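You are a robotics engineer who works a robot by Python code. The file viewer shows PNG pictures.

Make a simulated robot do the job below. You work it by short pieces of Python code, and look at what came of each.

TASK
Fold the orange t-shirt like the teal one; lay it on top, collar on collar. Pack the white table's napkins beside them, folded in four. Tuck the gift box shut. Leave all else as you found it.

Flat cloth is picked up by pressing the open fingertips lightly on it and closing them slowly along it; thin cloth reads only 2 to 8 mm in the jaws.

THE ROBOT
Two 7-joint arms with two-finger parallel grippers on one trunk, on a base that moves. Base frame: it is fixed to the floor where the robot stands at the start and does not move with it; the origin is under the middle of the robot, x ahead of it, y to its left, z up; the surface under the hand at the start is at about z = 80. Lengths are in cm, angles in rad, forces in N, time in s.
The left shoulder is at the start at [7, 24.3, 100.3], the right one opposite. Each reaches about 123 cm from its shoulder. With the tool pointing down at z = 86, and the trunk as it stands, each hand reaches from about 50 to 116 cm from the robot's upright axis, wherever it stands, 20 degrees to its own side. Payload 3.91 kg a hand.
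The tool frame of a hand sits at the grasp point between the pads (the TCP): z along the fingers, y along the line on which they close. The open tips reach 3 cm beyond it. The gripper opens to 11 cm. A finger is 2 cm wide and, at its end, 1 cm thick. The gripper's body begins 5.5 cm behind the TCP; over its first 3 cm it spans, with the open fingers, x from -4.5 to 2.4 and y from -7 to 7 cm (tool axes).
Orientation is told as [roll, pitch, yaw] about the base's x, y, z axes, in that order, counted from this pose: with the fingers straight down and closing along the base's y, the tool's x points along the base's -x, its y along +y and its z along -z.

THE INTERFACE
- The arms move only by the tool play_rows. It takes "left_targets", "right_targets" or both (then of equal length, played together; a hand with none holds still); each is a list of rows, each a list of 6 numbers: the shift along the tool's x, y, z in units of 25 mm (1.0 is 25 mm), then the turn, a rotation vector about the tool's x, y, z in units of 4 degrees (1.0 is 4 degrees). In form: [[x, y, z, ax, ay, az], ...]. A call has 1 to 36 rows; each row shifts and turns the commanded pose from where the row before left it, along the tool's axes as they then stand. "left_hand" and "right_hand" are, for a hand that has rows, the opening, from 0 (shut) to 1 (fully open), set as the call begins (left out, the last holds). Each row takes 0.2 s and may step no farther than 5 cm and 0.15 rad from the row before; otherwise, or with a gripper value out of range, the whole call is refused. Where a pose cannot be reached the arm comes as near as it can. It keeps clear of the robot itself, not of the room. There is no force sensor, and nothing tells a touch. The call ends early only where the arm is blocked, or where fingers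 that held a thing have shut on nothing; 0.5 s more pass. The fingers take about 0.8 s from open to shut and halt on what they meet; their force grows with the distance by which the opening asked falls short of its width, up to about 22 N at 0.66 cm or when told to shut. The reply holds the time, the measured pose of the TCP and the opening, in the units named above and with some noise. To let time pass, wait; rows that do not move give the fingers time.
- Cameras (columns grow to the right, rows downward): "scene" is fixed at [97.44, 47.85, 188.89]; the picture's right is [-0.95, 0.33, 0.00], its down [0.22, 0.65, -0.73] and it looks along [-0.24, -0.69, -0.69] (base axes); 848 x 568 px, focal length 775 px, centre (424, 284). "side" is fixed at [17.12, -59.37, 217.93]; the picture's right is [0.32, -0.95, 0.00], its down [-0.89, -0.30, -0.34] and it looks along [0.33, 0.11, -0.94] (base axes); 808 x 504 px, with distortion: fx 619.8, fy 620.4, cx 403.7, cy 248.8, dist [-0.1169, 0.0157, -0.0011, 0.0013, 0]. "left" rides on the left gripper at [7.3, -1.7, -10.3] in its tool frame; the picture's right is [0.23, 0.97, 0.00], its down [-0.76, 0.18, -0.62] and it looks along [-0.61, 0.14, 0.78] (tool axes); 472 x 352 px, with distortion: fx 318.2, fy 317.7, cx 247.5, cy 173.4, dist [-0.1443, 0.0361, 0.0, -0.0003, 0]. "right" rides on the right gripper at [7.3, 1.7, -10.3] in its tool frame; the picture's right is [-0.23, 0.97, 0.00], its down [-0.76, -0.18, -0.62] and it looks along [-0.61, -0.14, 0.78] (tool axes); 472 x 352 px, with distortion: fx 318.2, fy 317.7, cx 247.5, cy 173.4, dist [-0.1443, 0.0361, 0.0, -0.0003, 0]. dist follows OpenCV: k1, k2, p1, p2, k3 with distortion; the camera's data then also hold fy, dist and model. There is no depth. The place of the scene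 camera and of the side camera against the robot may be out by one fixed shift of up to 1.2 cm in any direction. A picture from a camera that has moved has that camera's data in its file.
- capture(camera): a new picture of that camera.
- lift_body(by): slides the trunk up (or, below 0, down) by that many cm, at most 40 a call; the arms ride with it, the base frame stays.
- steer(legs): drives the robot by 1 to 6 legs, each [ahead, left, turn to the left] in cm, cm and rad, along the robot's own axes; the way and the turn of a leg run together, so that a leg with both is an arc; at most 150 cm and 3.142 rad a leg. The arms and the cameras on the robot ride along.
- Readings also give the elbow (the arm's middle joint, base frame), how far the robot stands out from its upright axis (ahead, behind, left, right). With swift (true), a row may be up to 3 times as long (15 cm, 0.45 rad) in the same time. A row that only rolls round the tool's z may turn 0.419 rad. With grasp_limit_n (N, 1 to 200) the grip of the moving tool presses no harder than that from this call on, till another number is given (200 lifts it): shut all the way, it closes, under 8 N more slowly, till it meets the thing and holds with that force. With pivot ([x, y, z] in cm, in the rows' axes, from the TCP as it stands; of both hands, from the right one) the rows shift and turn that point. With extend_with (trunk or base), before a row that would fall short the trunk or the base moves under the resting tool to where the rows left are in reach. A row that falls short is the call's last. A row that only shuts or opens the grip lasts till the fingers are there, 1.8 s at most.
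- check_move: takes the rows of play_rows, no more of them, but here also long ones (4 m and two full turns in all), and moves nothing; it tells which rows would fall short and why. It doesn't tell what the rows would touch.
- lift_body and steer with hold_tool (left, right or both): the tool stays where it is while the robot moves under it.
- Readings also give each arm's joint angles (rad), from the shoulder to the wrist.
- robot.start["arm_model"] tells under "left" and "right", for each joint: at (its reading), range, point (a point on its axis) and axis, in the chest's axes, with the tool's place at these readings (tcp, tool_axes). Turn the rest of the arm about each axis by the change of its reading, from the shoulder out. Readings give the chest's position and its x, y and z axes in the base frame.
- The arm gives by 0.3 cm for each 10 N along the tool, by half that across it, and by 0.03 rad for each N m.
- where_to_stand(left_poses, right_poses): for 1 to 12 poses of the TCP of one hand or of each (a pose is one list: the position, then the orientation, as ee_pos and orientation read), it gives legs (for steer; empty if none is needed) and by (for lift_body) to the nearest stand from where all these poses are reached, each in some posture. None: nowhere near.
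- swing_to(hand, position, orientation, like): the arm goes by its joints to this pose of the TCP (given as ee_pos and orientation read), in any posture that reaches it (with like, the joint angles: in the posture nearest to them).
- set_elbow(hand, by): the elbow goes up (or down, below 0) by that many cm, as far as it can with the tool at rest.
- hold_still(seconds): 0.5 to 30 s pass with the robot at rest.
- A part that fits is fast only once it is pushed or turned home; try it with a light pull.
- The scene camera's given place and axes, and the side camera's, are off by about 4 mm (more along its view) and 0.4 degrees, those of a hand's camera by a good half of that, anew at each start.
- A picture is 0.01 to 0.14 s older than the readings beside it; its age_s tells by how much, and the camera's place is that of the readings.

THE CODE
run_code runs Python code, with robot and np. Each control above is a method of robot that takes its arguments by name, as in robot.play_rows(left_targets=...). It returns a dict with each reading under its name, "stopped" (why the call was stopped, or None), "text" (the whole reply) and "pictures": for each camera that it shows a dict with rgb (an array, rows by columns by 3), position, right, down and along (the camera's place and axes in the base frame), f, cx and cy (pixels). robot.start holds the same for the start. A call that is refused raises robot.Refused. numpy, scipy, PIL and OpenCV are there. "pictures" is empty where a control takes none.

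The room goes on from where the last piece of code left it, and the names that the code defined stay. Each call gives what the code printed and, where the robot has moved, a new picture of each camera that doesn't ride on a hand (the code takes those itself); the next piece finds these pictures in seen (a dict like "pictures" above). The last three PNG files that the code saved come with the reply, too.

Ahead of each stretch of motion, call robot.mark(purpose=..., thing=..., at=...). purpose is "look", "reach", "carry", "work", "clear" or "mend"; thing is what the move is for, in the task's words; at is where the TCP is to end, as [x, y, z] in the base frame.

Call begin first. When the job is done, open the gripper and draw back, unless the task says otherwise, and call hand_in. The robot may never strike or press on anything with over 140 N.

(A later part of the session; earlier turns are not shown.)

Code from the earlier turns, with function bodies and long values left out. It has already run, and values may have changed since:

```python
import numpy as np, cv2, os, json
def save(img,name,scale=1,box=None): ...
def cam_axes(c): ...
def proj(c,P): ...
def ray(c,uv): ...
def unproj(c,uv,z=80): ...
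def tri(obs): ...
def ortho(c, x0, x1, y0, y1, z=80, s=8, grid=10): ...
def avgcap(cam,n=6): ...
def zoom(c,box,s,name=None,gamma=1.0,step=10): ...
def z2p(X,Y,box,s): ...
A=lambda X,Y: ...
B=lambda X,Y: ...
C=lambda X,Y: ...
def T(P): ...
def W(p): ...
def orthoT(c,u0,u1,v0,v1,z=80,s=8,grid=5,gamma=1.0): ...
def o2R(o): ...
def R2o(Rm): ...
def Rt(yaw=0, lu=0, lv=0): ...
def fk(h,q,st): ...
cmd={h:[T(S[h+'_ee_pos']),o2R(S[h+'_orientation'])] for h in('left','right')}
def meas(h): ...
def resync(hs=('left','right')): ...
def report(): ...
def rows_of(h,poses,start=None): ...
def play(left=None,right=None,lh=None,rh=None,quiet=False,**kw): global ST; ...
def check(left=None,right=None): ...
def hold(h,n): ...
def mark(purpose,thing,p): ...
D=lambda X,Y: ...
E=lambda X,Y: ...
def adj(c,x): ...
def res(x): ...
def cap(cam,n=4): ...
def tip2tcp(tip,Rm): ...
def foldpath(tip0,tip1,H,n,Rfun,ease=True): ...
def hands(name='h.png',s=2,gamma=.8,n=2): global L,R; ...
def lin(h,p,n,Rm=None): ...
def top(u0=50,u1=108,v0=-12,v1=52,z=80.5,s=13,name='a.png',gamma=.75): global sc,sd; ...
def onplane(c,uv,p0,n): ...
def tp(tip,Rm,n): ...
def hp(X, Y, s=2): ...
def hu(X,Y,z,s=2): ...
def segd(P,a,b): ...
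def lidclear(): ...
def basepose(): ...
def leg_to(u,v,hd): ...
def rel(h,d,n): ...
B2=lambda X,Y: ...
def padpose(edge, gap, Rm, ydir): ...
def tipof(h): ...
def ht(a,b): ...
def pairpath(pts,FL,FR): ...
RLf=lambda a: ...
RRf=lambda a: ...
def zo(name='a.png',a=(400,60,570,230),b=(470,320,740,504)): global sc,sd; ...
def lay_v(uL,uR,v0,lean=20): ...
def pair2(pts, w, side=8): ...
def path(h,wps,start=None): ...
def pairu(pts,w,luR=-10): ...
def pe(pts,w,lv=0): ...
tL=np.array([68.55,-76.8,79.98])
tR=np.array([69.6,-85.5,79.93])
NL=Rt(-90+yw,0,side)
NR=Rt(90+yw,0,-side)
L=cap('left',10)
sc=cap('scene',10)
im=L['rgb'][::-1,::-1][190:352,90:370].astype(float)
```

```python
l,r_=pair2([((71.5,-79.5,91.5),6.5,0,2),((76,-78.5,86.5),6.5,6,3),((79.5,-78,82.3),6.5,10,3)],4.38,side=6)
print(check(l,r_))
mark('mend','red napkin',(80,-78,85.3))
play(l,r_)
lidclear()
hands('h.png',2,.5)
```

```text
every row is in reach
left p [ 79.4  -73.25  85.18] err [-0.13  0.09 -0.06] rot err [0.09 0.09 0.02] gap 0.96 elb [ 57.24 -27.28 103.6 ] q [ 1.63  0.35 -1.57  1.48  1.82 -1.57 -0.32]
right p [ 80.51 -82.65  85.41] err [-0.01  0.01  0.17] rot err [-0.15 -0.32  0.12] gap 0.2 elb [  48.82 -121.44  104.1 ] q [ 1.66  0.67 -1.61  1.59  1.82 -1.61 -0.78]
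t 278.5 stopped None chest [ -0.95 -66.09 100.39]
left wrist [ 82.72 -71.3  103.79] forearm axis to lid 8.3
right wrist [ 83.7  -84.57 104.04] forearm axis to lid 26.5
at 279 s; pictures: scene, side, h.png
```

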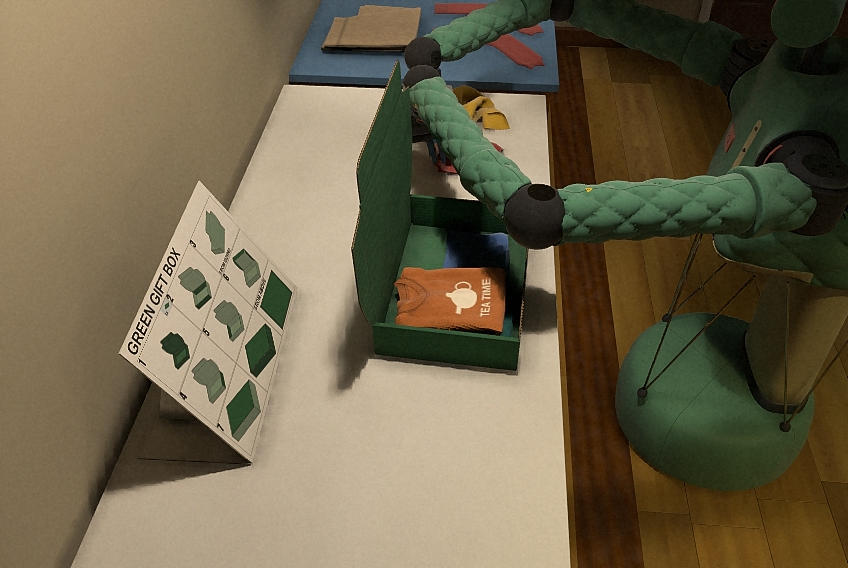

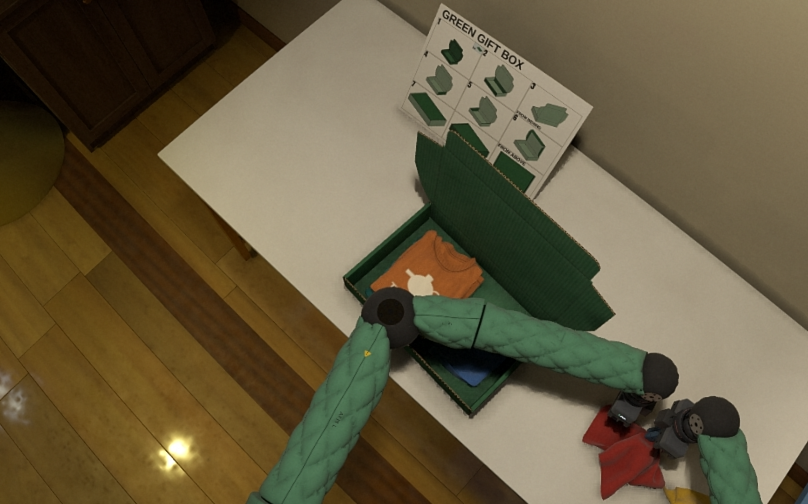

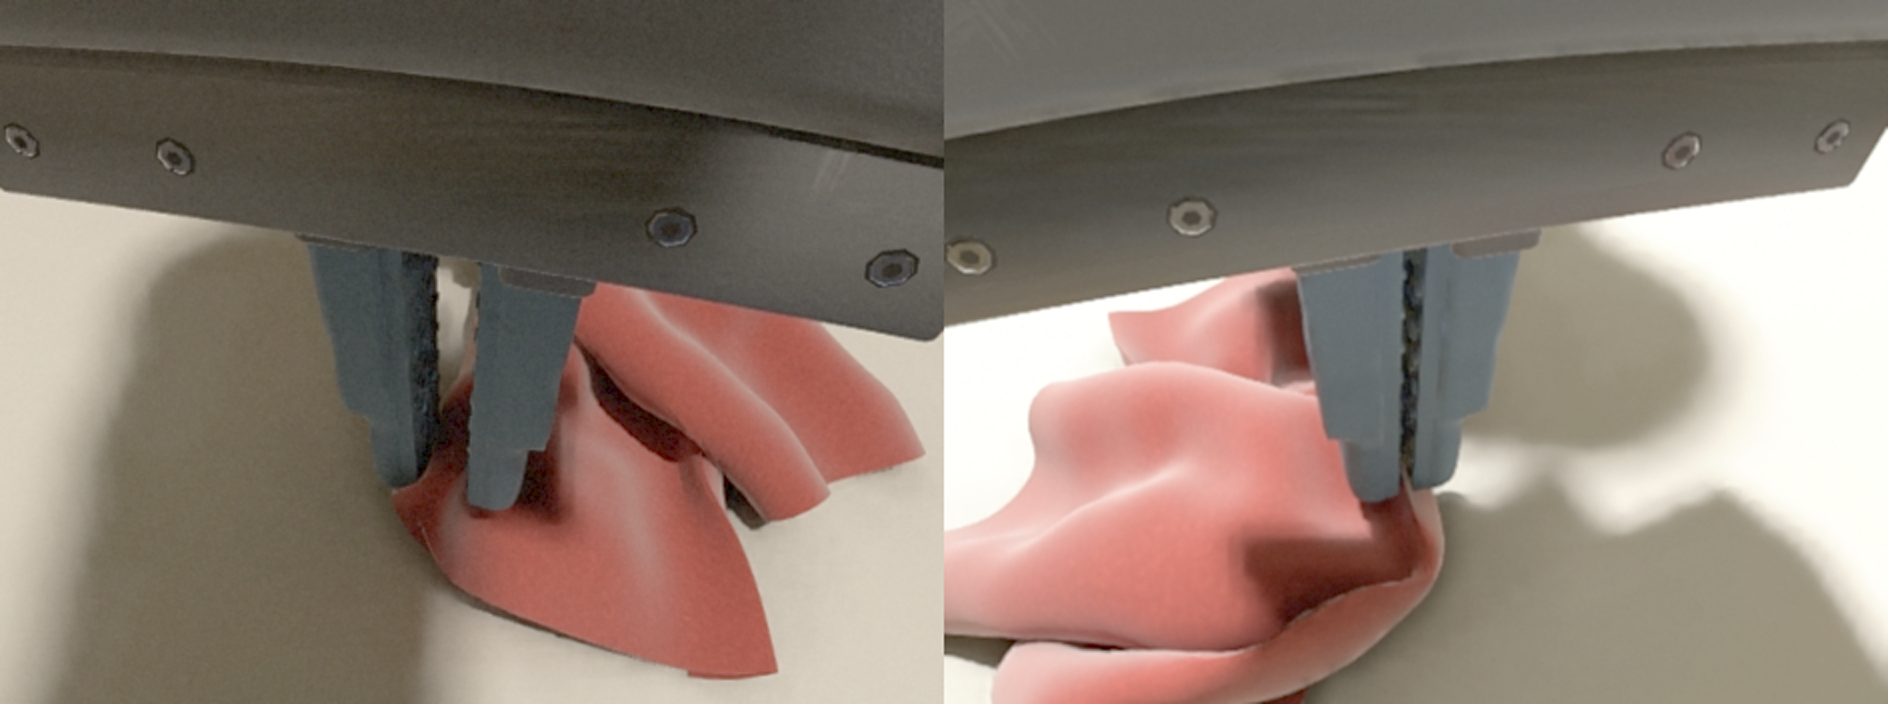

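```python
print('upper corner',ht((777,673),(1108,312)),hu(777,673,80.2),'lower corner',hu(688,675,80.1))
print('edge',hu(690,667,80.3),hu(600,645,80.4),hu(500,612,80.6),'side',hu(757,590,80.3),hu(725,510,80.4))
print('B corner',hu(924,456,80.1),hu(830,494,81))
top(55,92,-97,-63,80.3,22)
```

```text
upper corner (array([ 69.44, -72.1 ,  80.91]), array([0.06, 0.06])) [ 68.91 -72.48  80.2 ] lower corner [ 71.31 -71.62  80.1 ]
edge [ 71.38 -71.75  80.3 ] [ 73.78 -71.41  80.4 ] [ 76.36 -71.16  80.6 ] side [ 69.64 -74.56  80.3 ] [ 70.82 -76.67  80.4 ]
B corner [ 62.65 -82.7   80.1 ] [ 67.64 -78.28  81.  ]
at 279 s; pictures: a.png
```

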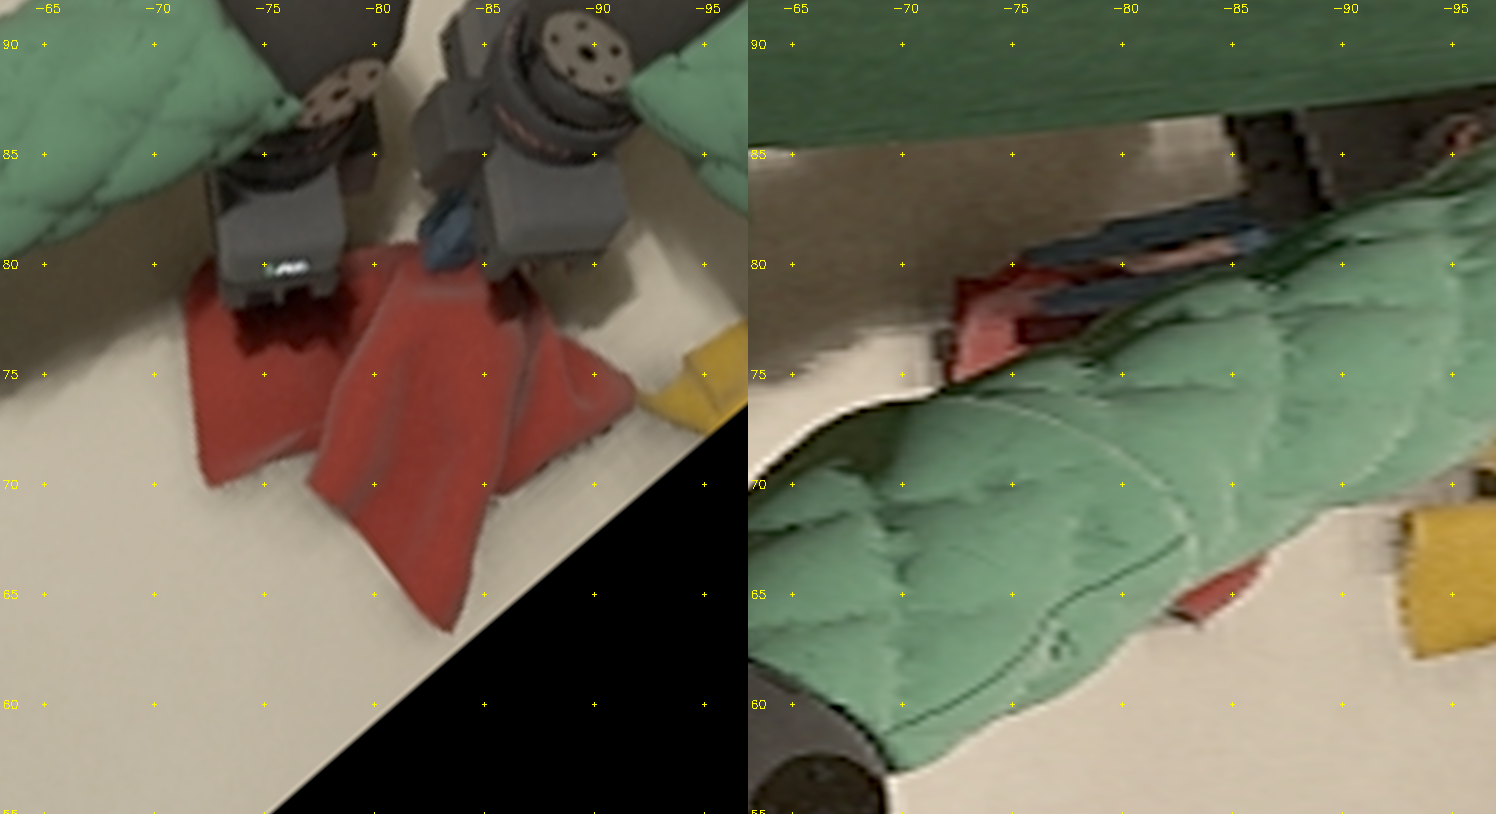

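```python
tl=tipof('left'); tr=tipof('right'); RLc=cmd['left'][1]; RRc=cmd['right'][1]
pR=np.array([70.75,-72.85,79.85]); AR=Rt(100)
l=path('left',[tp(tl,RLc,2),tp(tl+[0,0,4],RLc,2),tp((70,-69,91),Rt(-87,0,5),4),tp((57.5,-65,91),Rt(-90,0,3),5)])
r_=path('right',[tp(tr,RRc,2),tp(tr+[0,0,4],RRc,2),tp((78,-82,90),Rt(98,3,-4),4),tp(pR+[1,-2,7],Rt(100,0,-1),5),tp(pR+[0,0,3.5],AR,3)])
print(check(l,r_))
mark('mend','red napkin',pR+[0,0,6.5])
play(l,r_,lh=2.8,rh=2.8,grasp_limit_n=200)
hands('h.png',2,.7)
```

```text
every row is in reach
left p [ 57.5  -64.63  93.97] err [-0.    0.21 -0.03] rot err [-0.09  0.11 -0.2 ] gap 2.77 elb [ 50.63 -13.91 110.1 ] q [ 1.78  0.61 -1.52  2.12  1.8  -1.57 -0.05]
right p [ 70.73 -72.89  86.48] err [-0.02 -0.04  0.13] rot err [-0.11 -0.02  0.2 ] gap 2.81 elb [  50.23 -118.96  106.5 ] q [ 1.71  0.62 -1.63  1.88  1.67 -1.56 -0.5 ]
t 283.3 stopped None chest [ -1.13 -65.95 100.42]
at 283 s; pictures: scene, side, h.png
```

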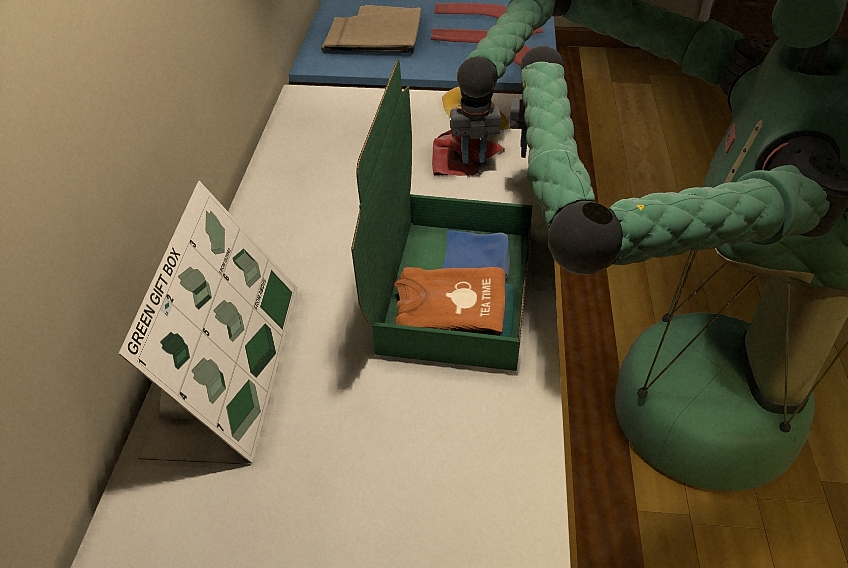

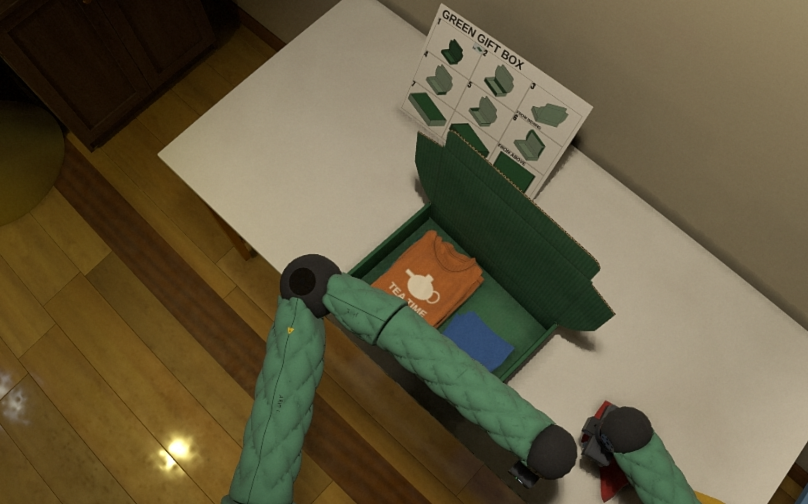

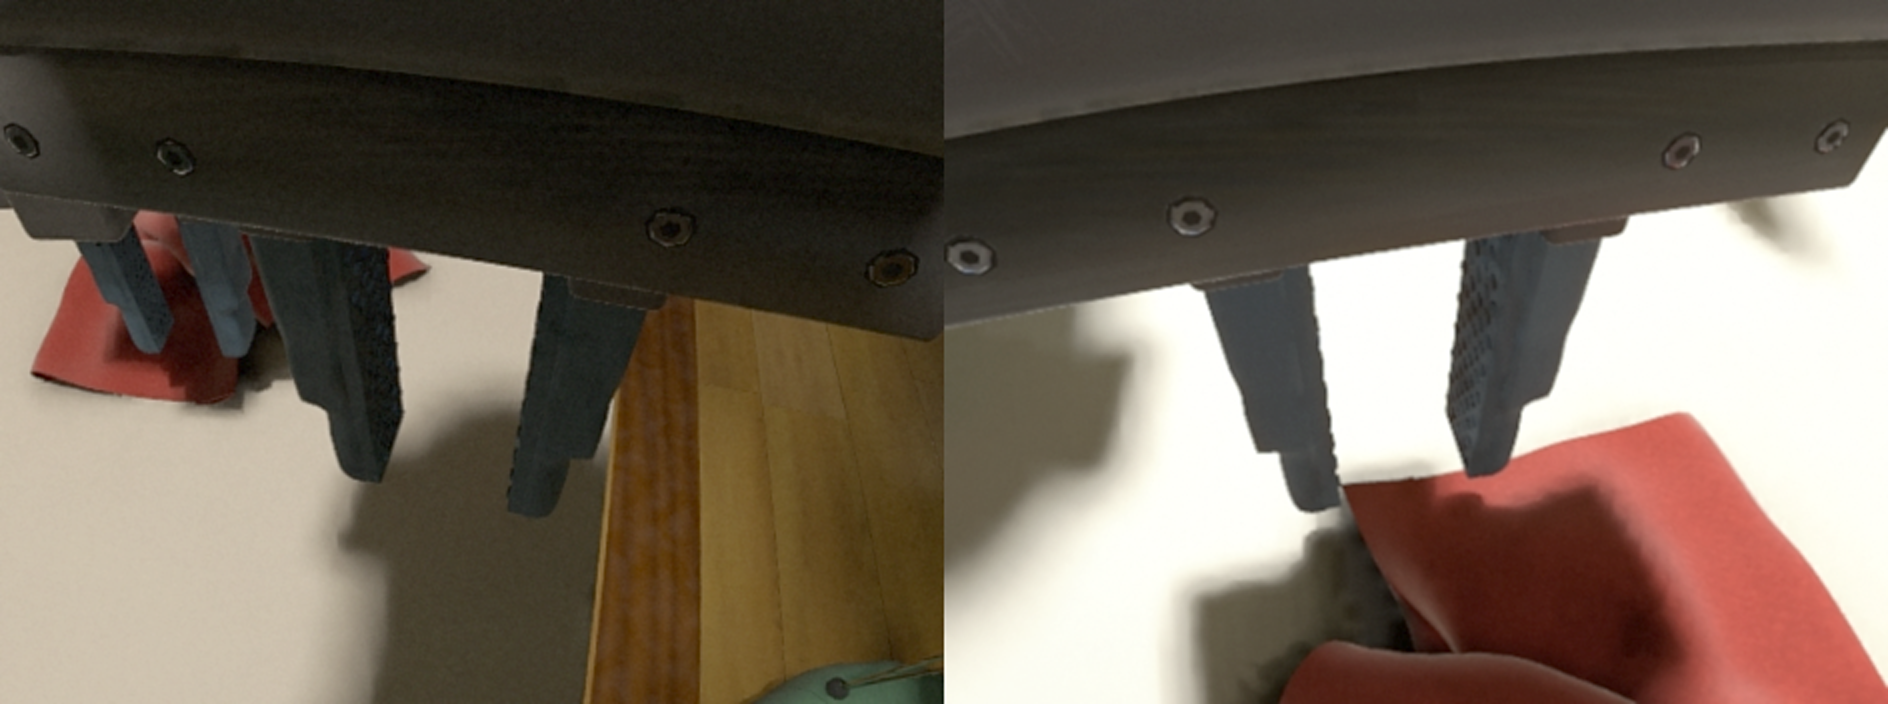

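```python
L=cap('left',6)
im=L['rgb'][::-1,::-1][140:220,0:160].astype(float)
save(cv2.resize((255*np.clip(im/140,0,1)**.6).astype(np.uint8),None,fx=8,fy=8,interpolation=cv2.INTER_CUBIC),'a.png')
print(ht((235,397),(1342,485)),hu(1342,485,80.2),hu(1342,485,80.9),hu(1420,479,80.2))
```

```text
(array([ 69.37, -72.15,  80.49]), array([0.07, 0.07])) [ 69.42 -71.97  80.2 ] [ 69.46 -72.33  80.9 ] [ 71.68 -71.89  80.2 ]
at 283 s; pictures: a.png
```

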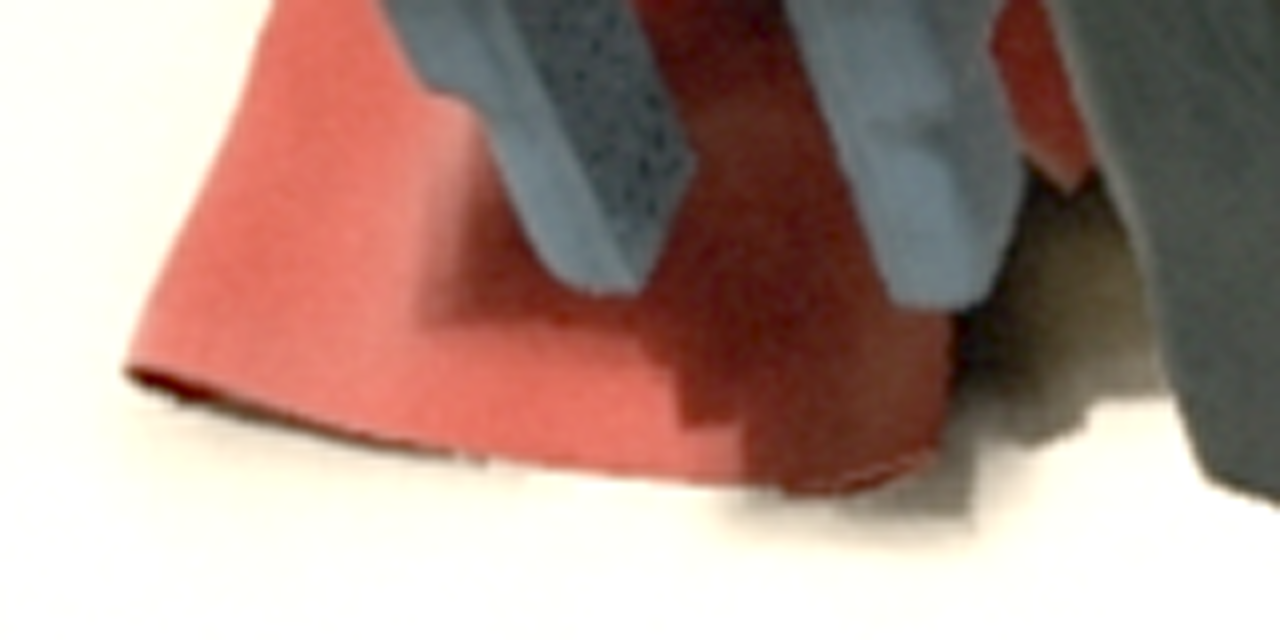

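```python
pR=np.array([71.65,-72.9,79.9]); AR=Rt(97)
mark('mend','red napkin',pR+[0,0,3])
play(None,path('right',[tp(pR+[0,0,1.5],AR,2),tp(pR,AR,2)]))
play(None,hold('right',10),rh=0,grasp_limit_n=7)
hands('h.png',2,.7)
```

```text
left p [ 57.47 -64.63  93.99] err [-0.03  0.21 -0.01] rot err [-0.09  0.11 -0.2 ] gap 2.77 elb [ 50.63 -13.91 110.1 ] q [ 1.78  0.61 -1.52  2.12  1.8  -1.57 -0.05]
right p [ 71.72 -72.94  83.18] err [ 0.07 -0.04  0.28] rot err [-0.11 -0.01  0.28] gap 2.81 elb [  50.55 -118.7   104.7 ] q [ 1.67  0.61 -1.64  1.85  1.63 -1.53 -0.47]
t 284.5 stopped None chest [ -1.16 -65.94 100.44]
left p [ 57.49 -64.63  93.98] err [-0.01  0.22 -0.02] rot err [-0.09  0.11 -0.2 ] gap 2.77 elb [ 50.67 -14.   110.1 ] q [ 1.78  0.61 -1.52  2.12  1.8  -1.57 -0.05]
right p [ 71.68 -72.95  83.19] err [ 0.03 -0.05  0.29] rot err [-0.13  0.1   0.22] gap 0.0 elb [  50.55 -118.7   105.  ] q [ 1.67  0.61 -1.65  1.86  1.64 -1.52 -0.47]
t 291.6 stopped None chest [ -1.17 -65.94 100.42]
at 292 s; pictures: scene, side, h.png
```

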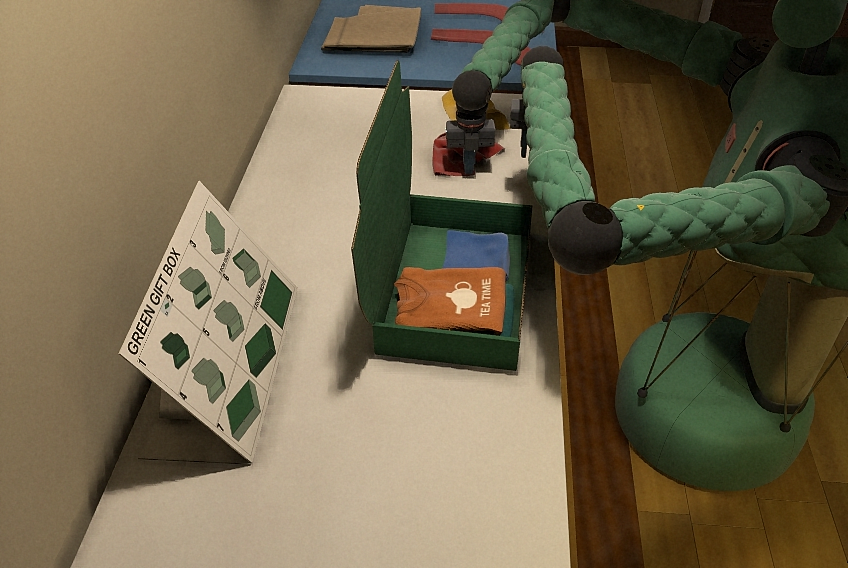

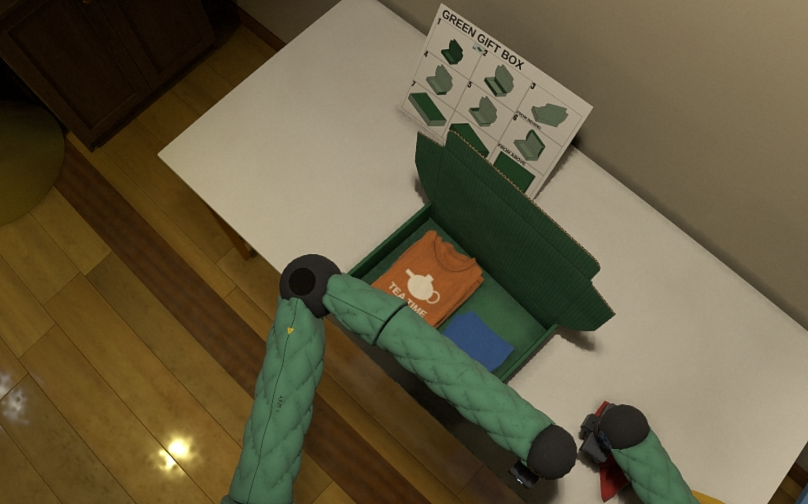

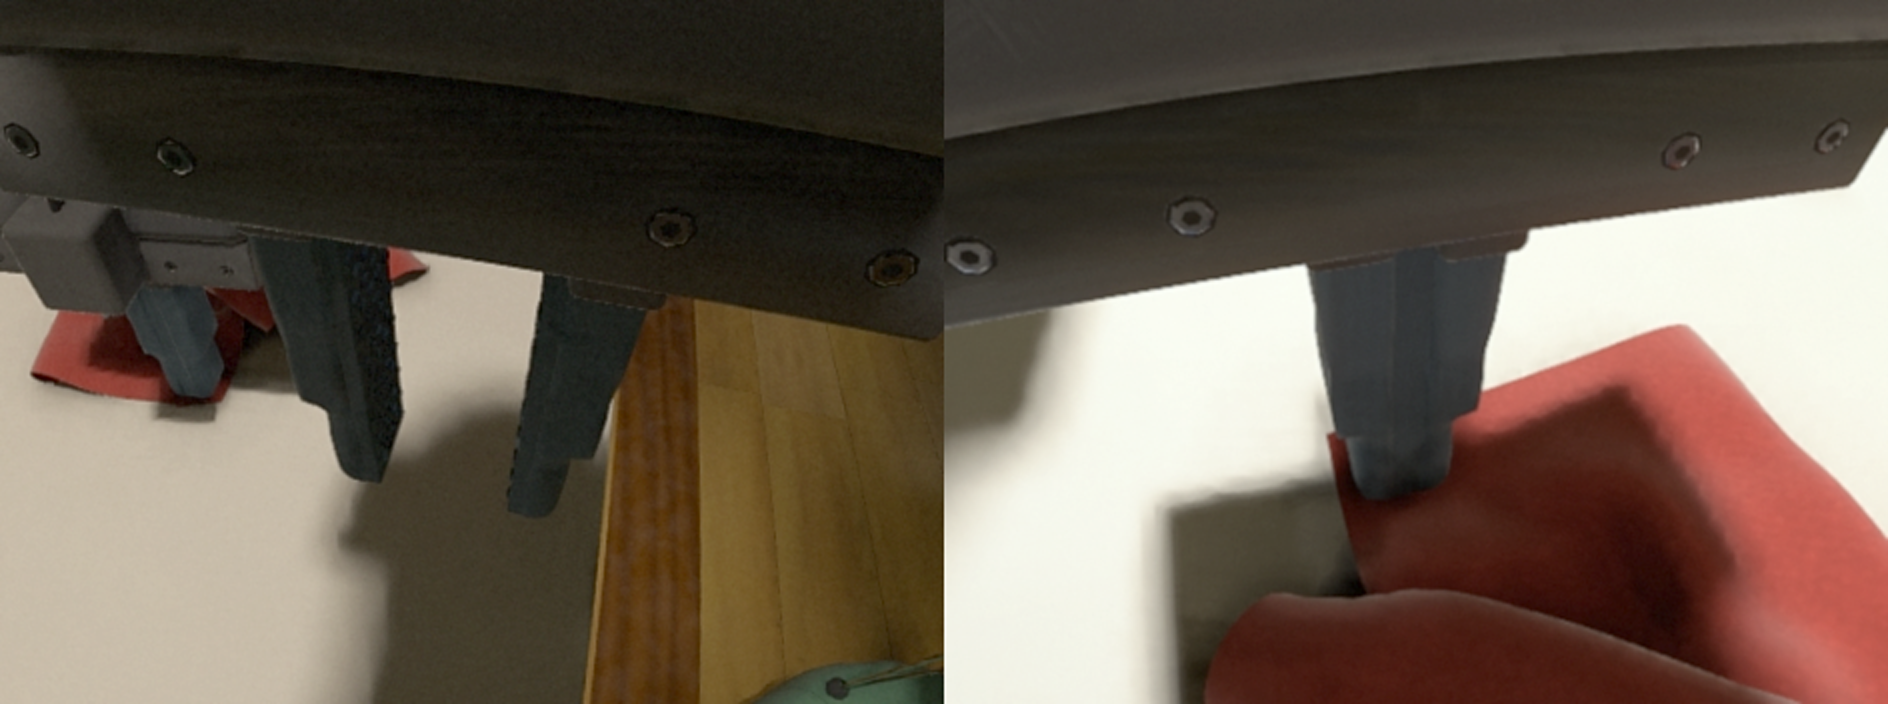

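```python
c=hu(1327,435,80.35); print(c,hu(1485,391,80.3),hu(1360,580,80.3))
pR=np.array([c[0]+2.55,-72.85,79.85]); print(pR)
mark('mend','red napkin',pR+[0,0,3])
t0=tipof('right')
play(None,path('right',[tp(t0+[.2,0,1.6],AR,2)]),quiet=True)
play(None,path('right',[tp(pR+[0,0,1.7],AR,2),tp(pR,AR,3)]),rh=4.4,grasp_limit_n=200)
hands('h.png',2,.7)
```

```text
[ 70.24 -72.36  80.35] [ 74.3  -71.44  80.3 ] [ 70.76 -75.98  80.3 ]
[ 72.79 -72.85  79.85]
left p [ 57.48 -64.64  94.  ] err [-0.02  0.2   0.  ] rot err [-0.09  0.11 -0.2 ] gap 2.77 elb [ 50.63 -13.91 110.1 ] q [ 1.78  0.61 -1.52  2.12  1.8  -1.57 -0.05]
right p [ 72.83 -72.85  83.18] err [0.04 0.   0.33] rot err [-0.09 -0.18  0.28] gap 4.36 elb [  50.79 -118.26  104.6 ] q [ 1.67  0.6  -1.64  1.83  1.63 -1.53 -0.48]
t 293.7 stopped None chest [ -1.14 -65.94 100.43]
at 294 s; pictures: scene, side, h.png
```

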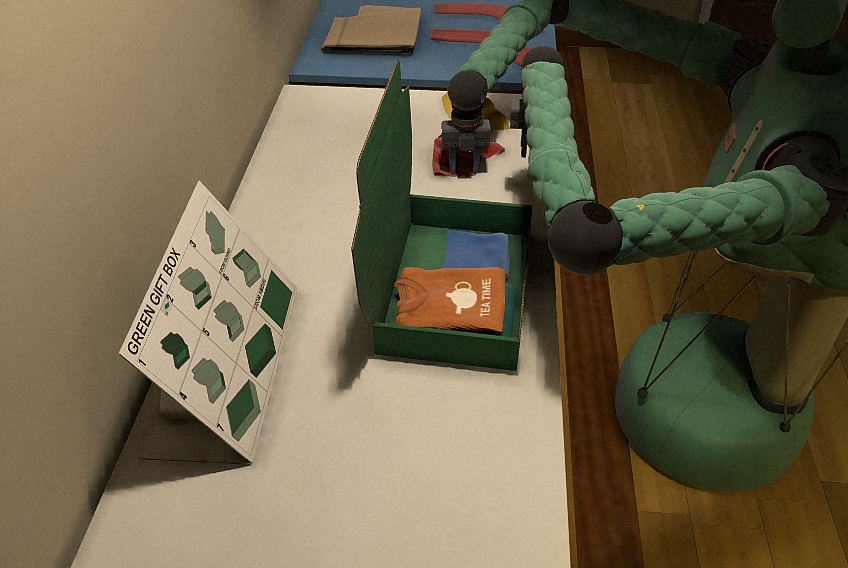

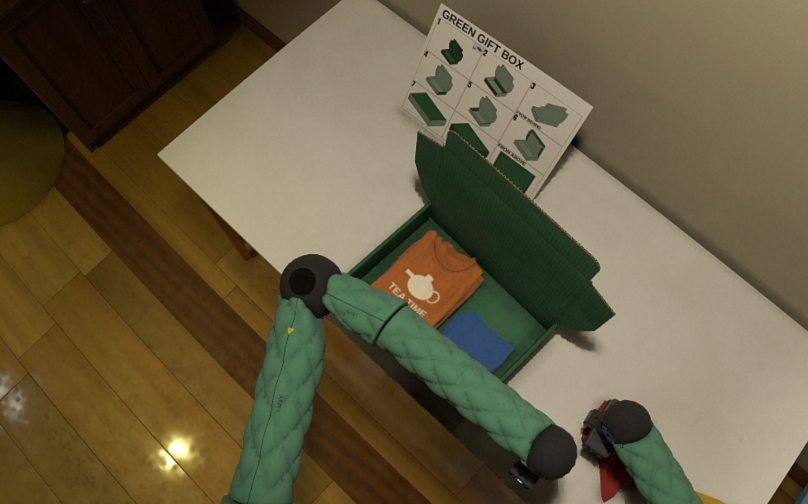

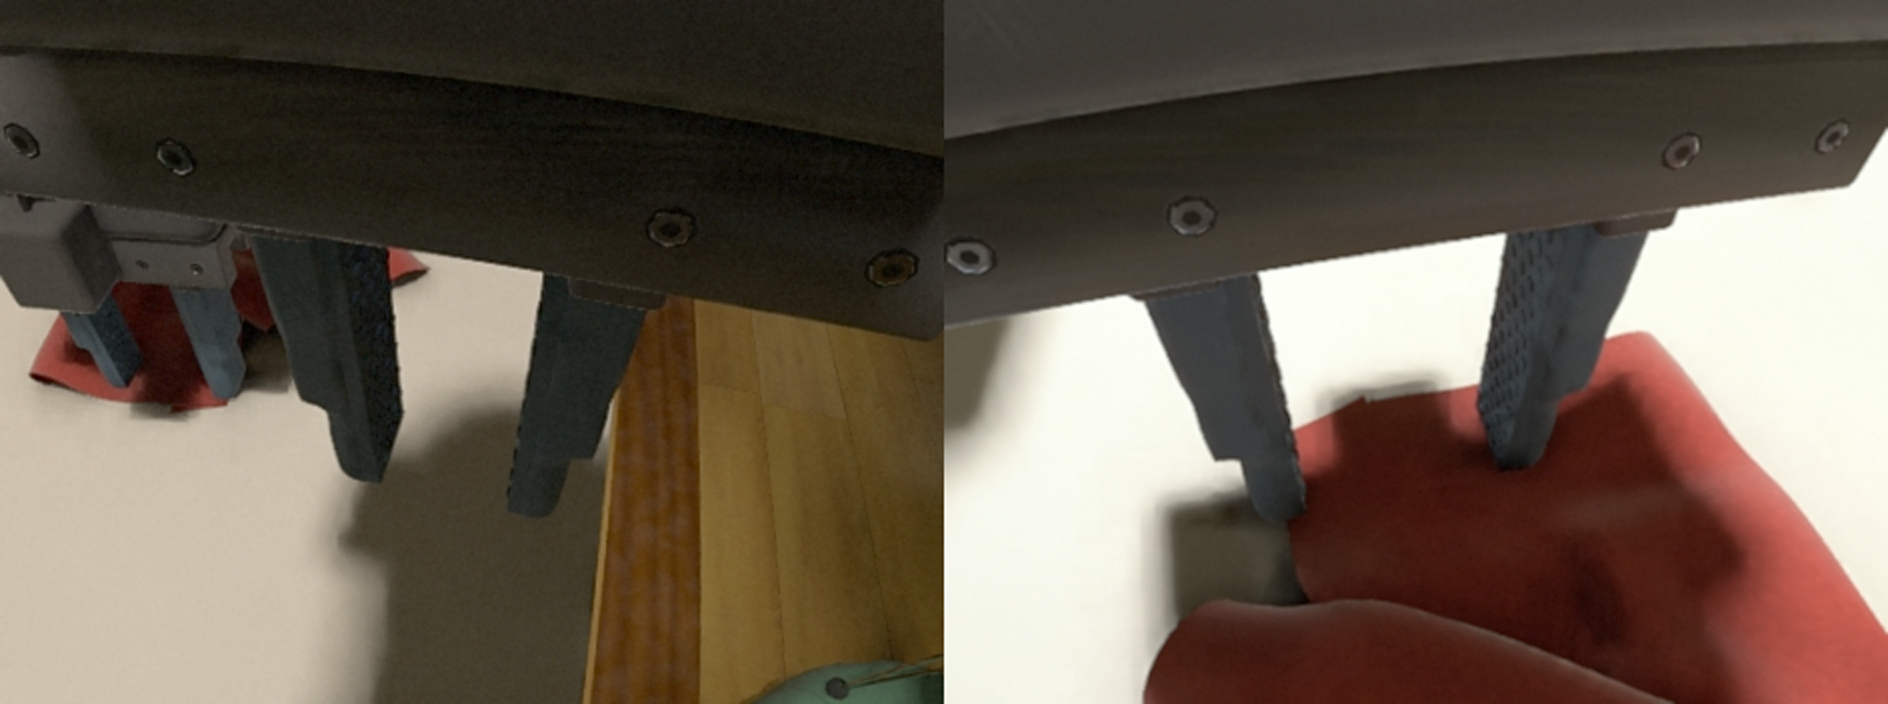

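```python
play(None,hold('right',15),rh=0,grasp_limit_n=7)
hands('h.png',2,.7)
```

```text
left p [ 57.48 -64.62  93.98] err [-0.02  0.23 -0.02] rot err [-0.09  0.11 -0.2 ] gap 2.77 elb [ 50.67 -14.   110.1 ] q [ 1.77  0.61 -1.52  2.12  1.79 -1.57 -0.05]
right p [ 72.81 -72.91  83.18] err [ 0.02 -0.06  0.33] rot err [ 0.04 -0.28  0.28] gap 1.16 elb [  50.83 -118.36  104.9 ] q [ 1.67  0.61 -1.65  1.83  1.63 -1.52 -0.48]
t 299.6 stopped None chest [ -1.19 -65.93 100.49]
at 300 s; pictures: scene, side, h.png
```

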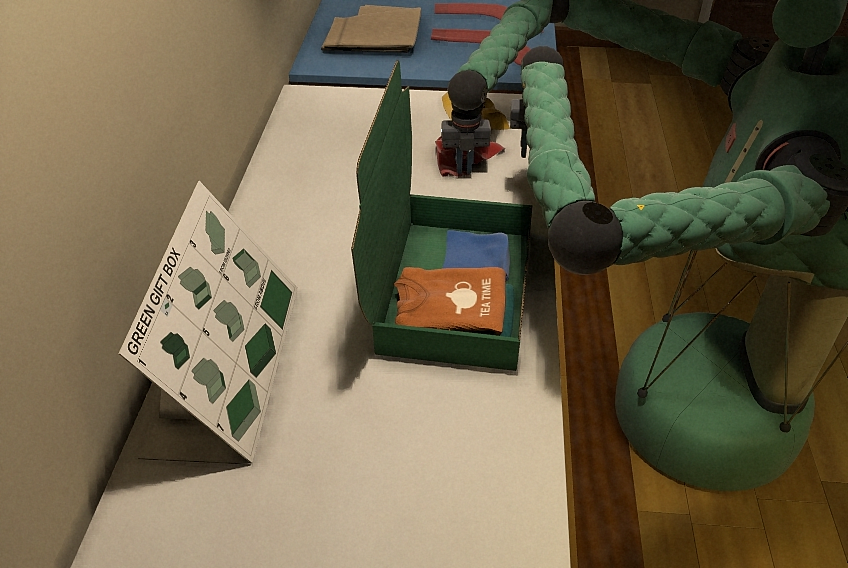

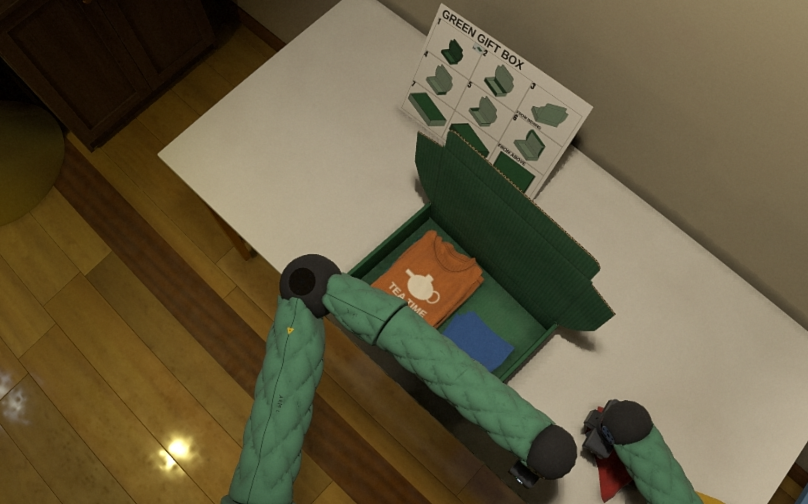

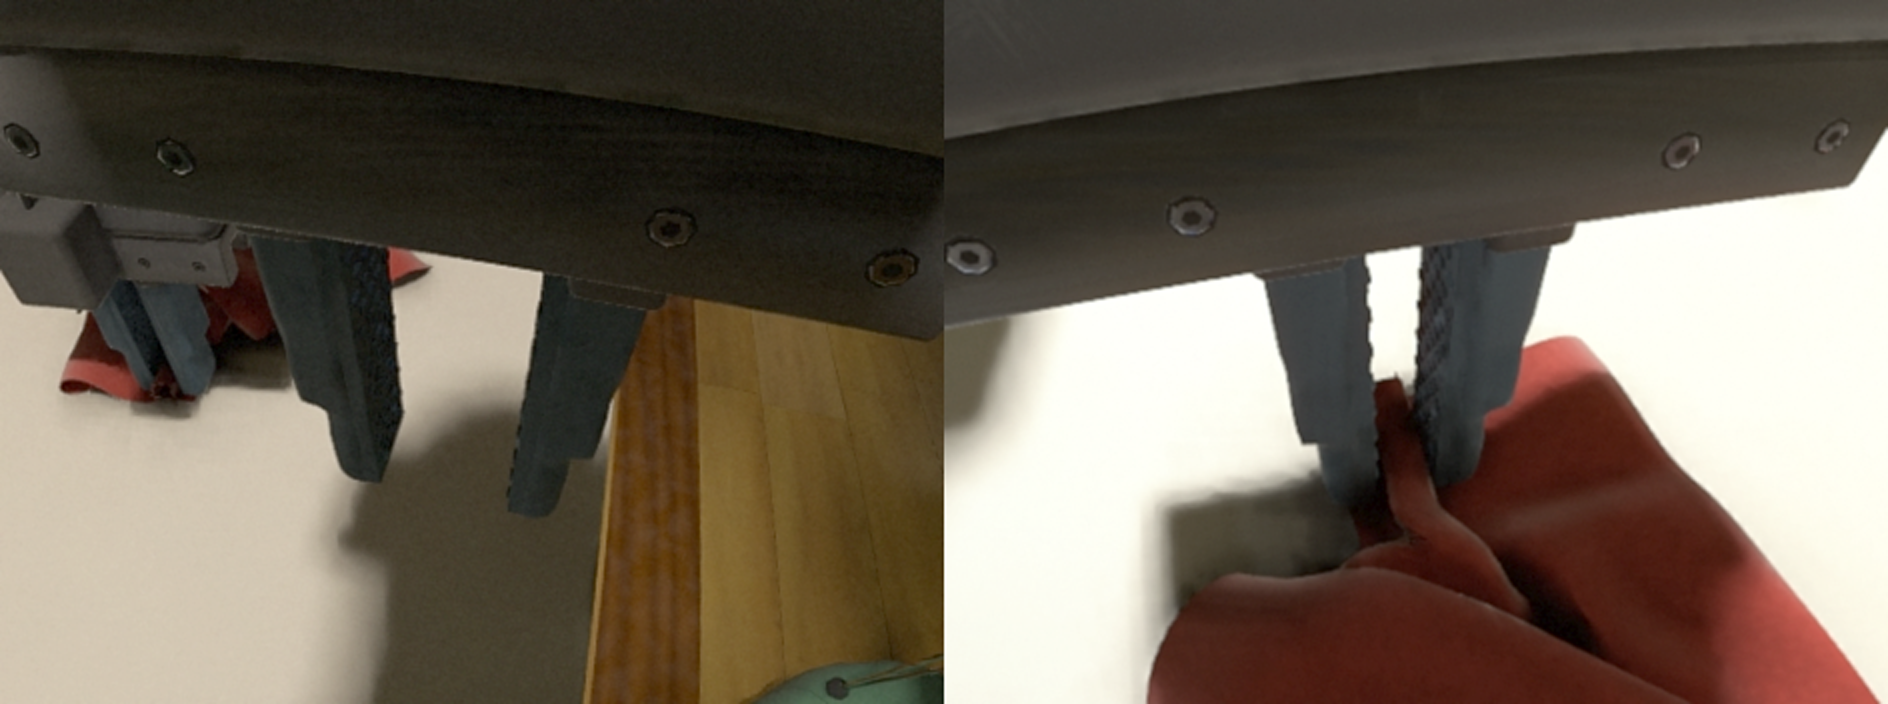

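```python
play(None,path('right',[tp(pR+[0,0,.2],AR,2),tp(pR+[0,0,.25],AR,2),tp(pR+[1,0,2.5],AR,2),tp(pR+[3.5,0,7],AR,3)]),rh=0,grasp_limit_n=20)
hands('h.png',2,.7)
zo('a.png',(410,90,530,200),(530,360,720,504))
```

```text
left p [ 57.49 -64.62  93.98] err [-0.01  0.22 -0.02] rot err [-0.09  0.11 -0.2 ] gap 2.77 elb [ 50.54 -13.95 110.1 ] q [ 1.78  0.61 -1.52  2.12  1.8  -1.57 -0.05]
right p [ 76.35 -72.85  90.01] err [ 0.06 -0.    0.16] rot err [ 0.01 -0.11  0.28] gap 0.99 elb [  51.22 -116.76  108.1 ] q [ 1.74  0.57 -1.61  1.73  1.7  -1.59 -0.55]
t 302.0 stopped None chest [ -1.11 -65.93 100.4 ]
at 302 s; pictures: scene, side, h.png, a.png
```

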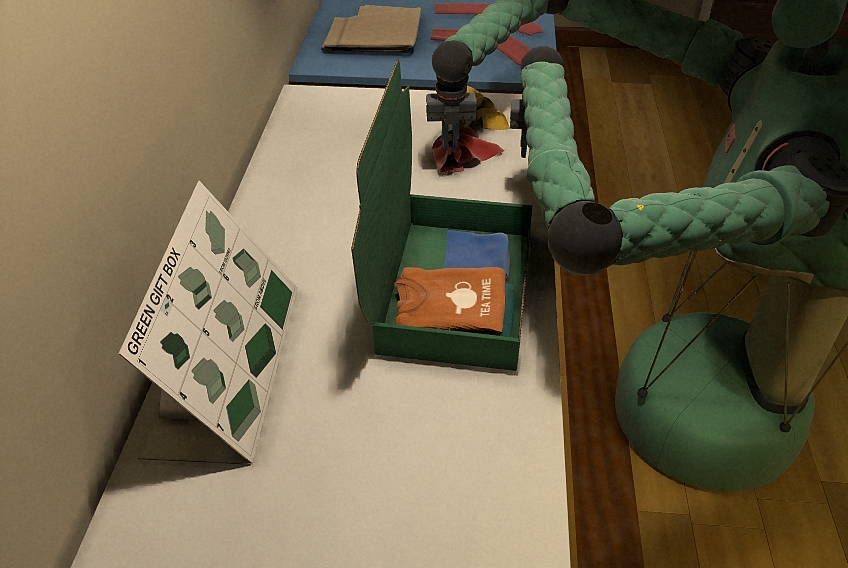

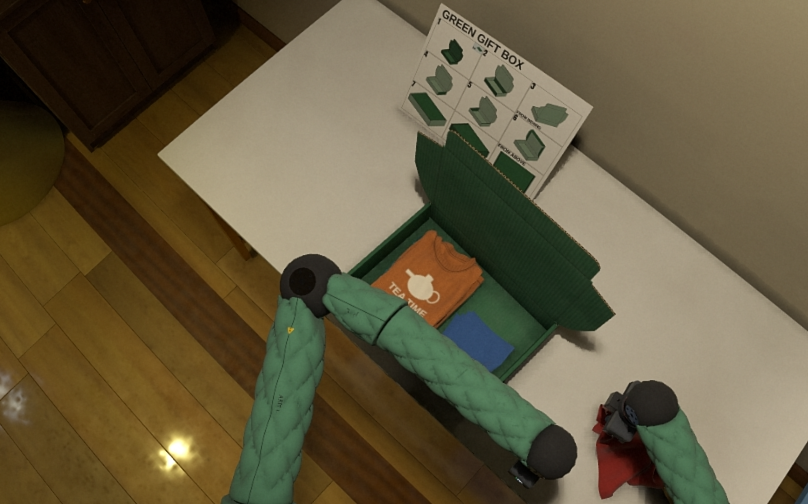

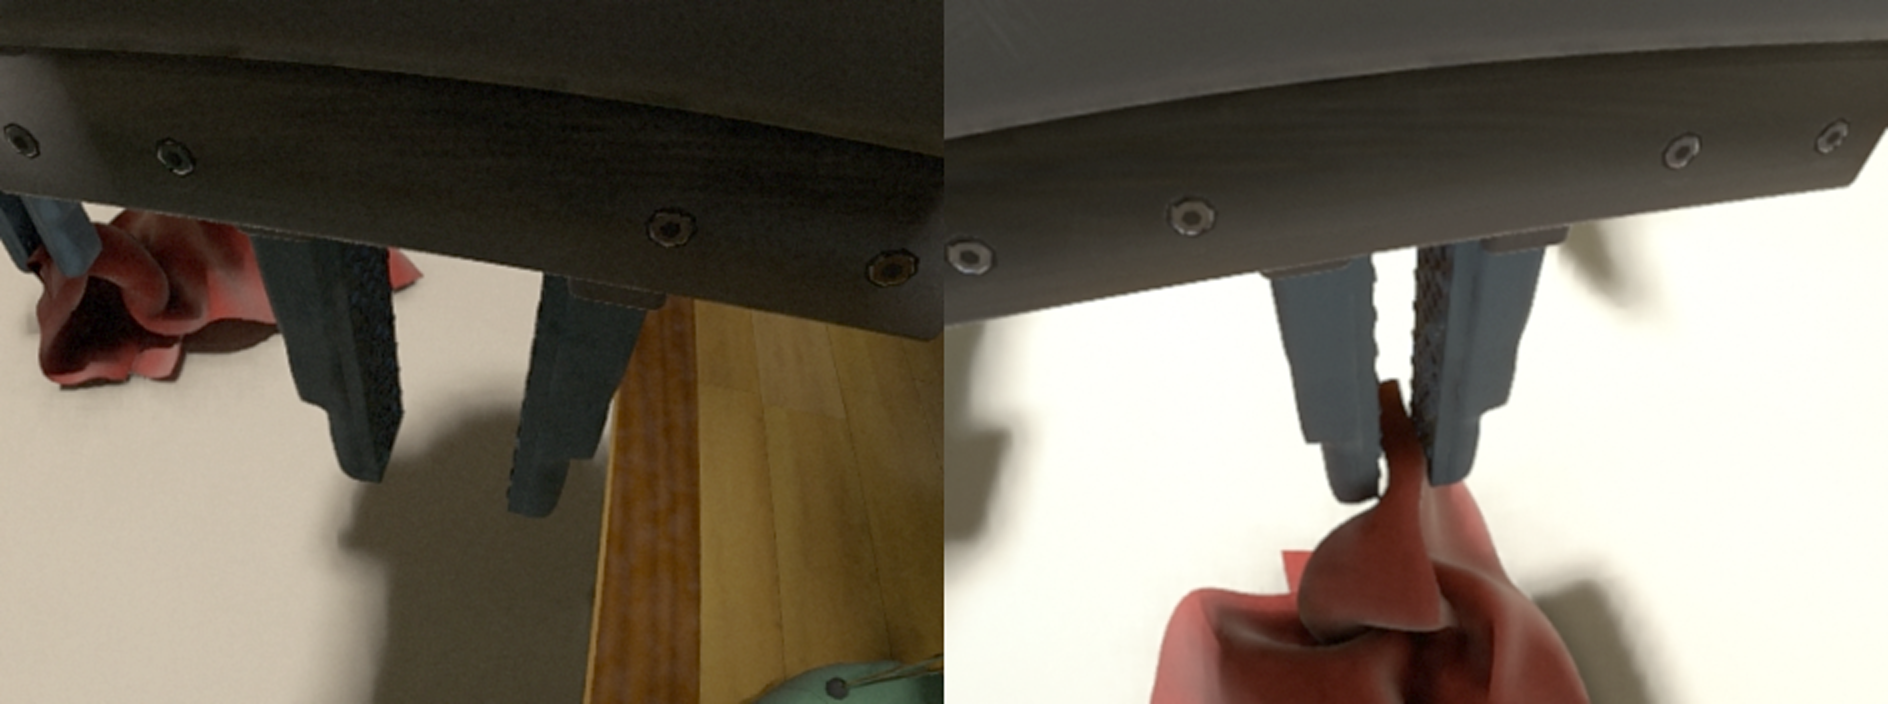

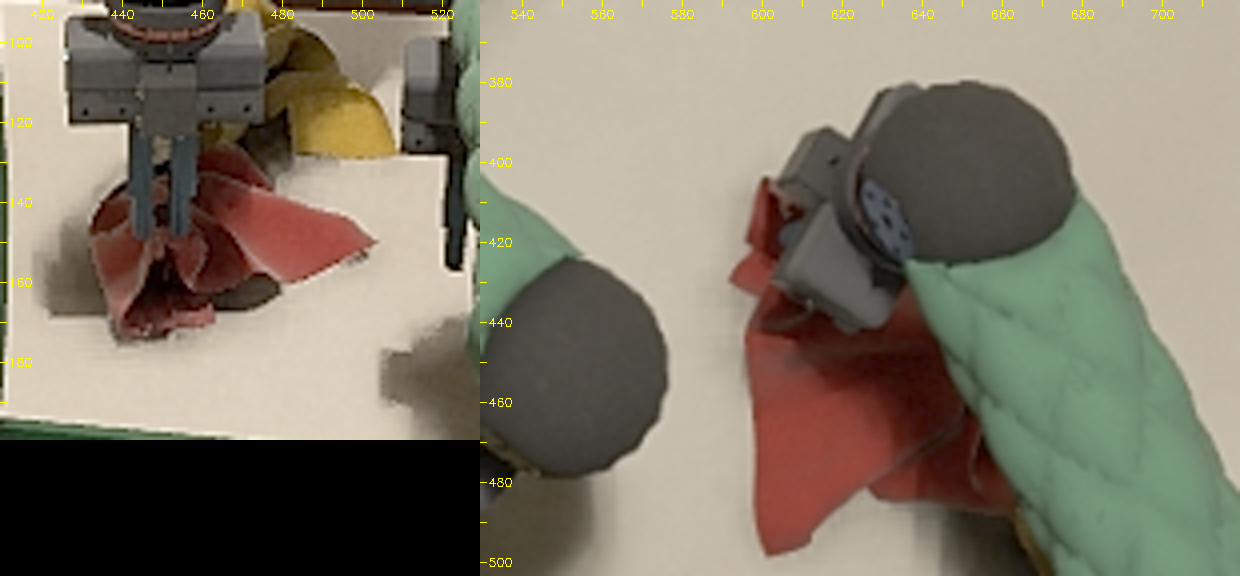

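```python
r_=path('right',[tp((82,-72.5,89.5),Rt(95),3),tp((89.5,-72,87.5),Rt(92),4)])
l=path('left',[tp((61,-67,90),Rt(-90,0,2),7)])
print(check(l,r_))
mark('mend','red napkin',(89.5,-72,90.5))
play(l,r_)
lidclear()
hands('h.png',2,.7)
top(58,95,-97,-63,80.3,22)
```

```text
every row is in reach
left p [ 60.98 -66.76  92.96] err [-0.02  0.13 -0.04] rot err [-0.01 -0.11 -0.3 ] gap 2.77 elb [ 52.21 -16.71 109.7 ] q [ 1.76  0.56 -1.54  2.04  1.77 -1.58 -0.08]
right p [ 89.49 -71.96  90.55] err [-0.01  0.04  0.05] rot err [-0.28 -0.18  0.07] gap 0.99 elb [  54.87 -109.23  107.7 ] q [ 1.72  0.42 -1.61  1.34  1.68 -1.61 -0.69]
t 303.8 stopped None chest [ -1.01 -65.91 100.37]
left wrist [ 60.94 -66.1  111.95] forearm axis to lid 25.0
right wrist [ 89.43 -71.87 109.55] forearm axis to lid 14.7
at 304 s; pictures: scene, side, h.png, a.png
```

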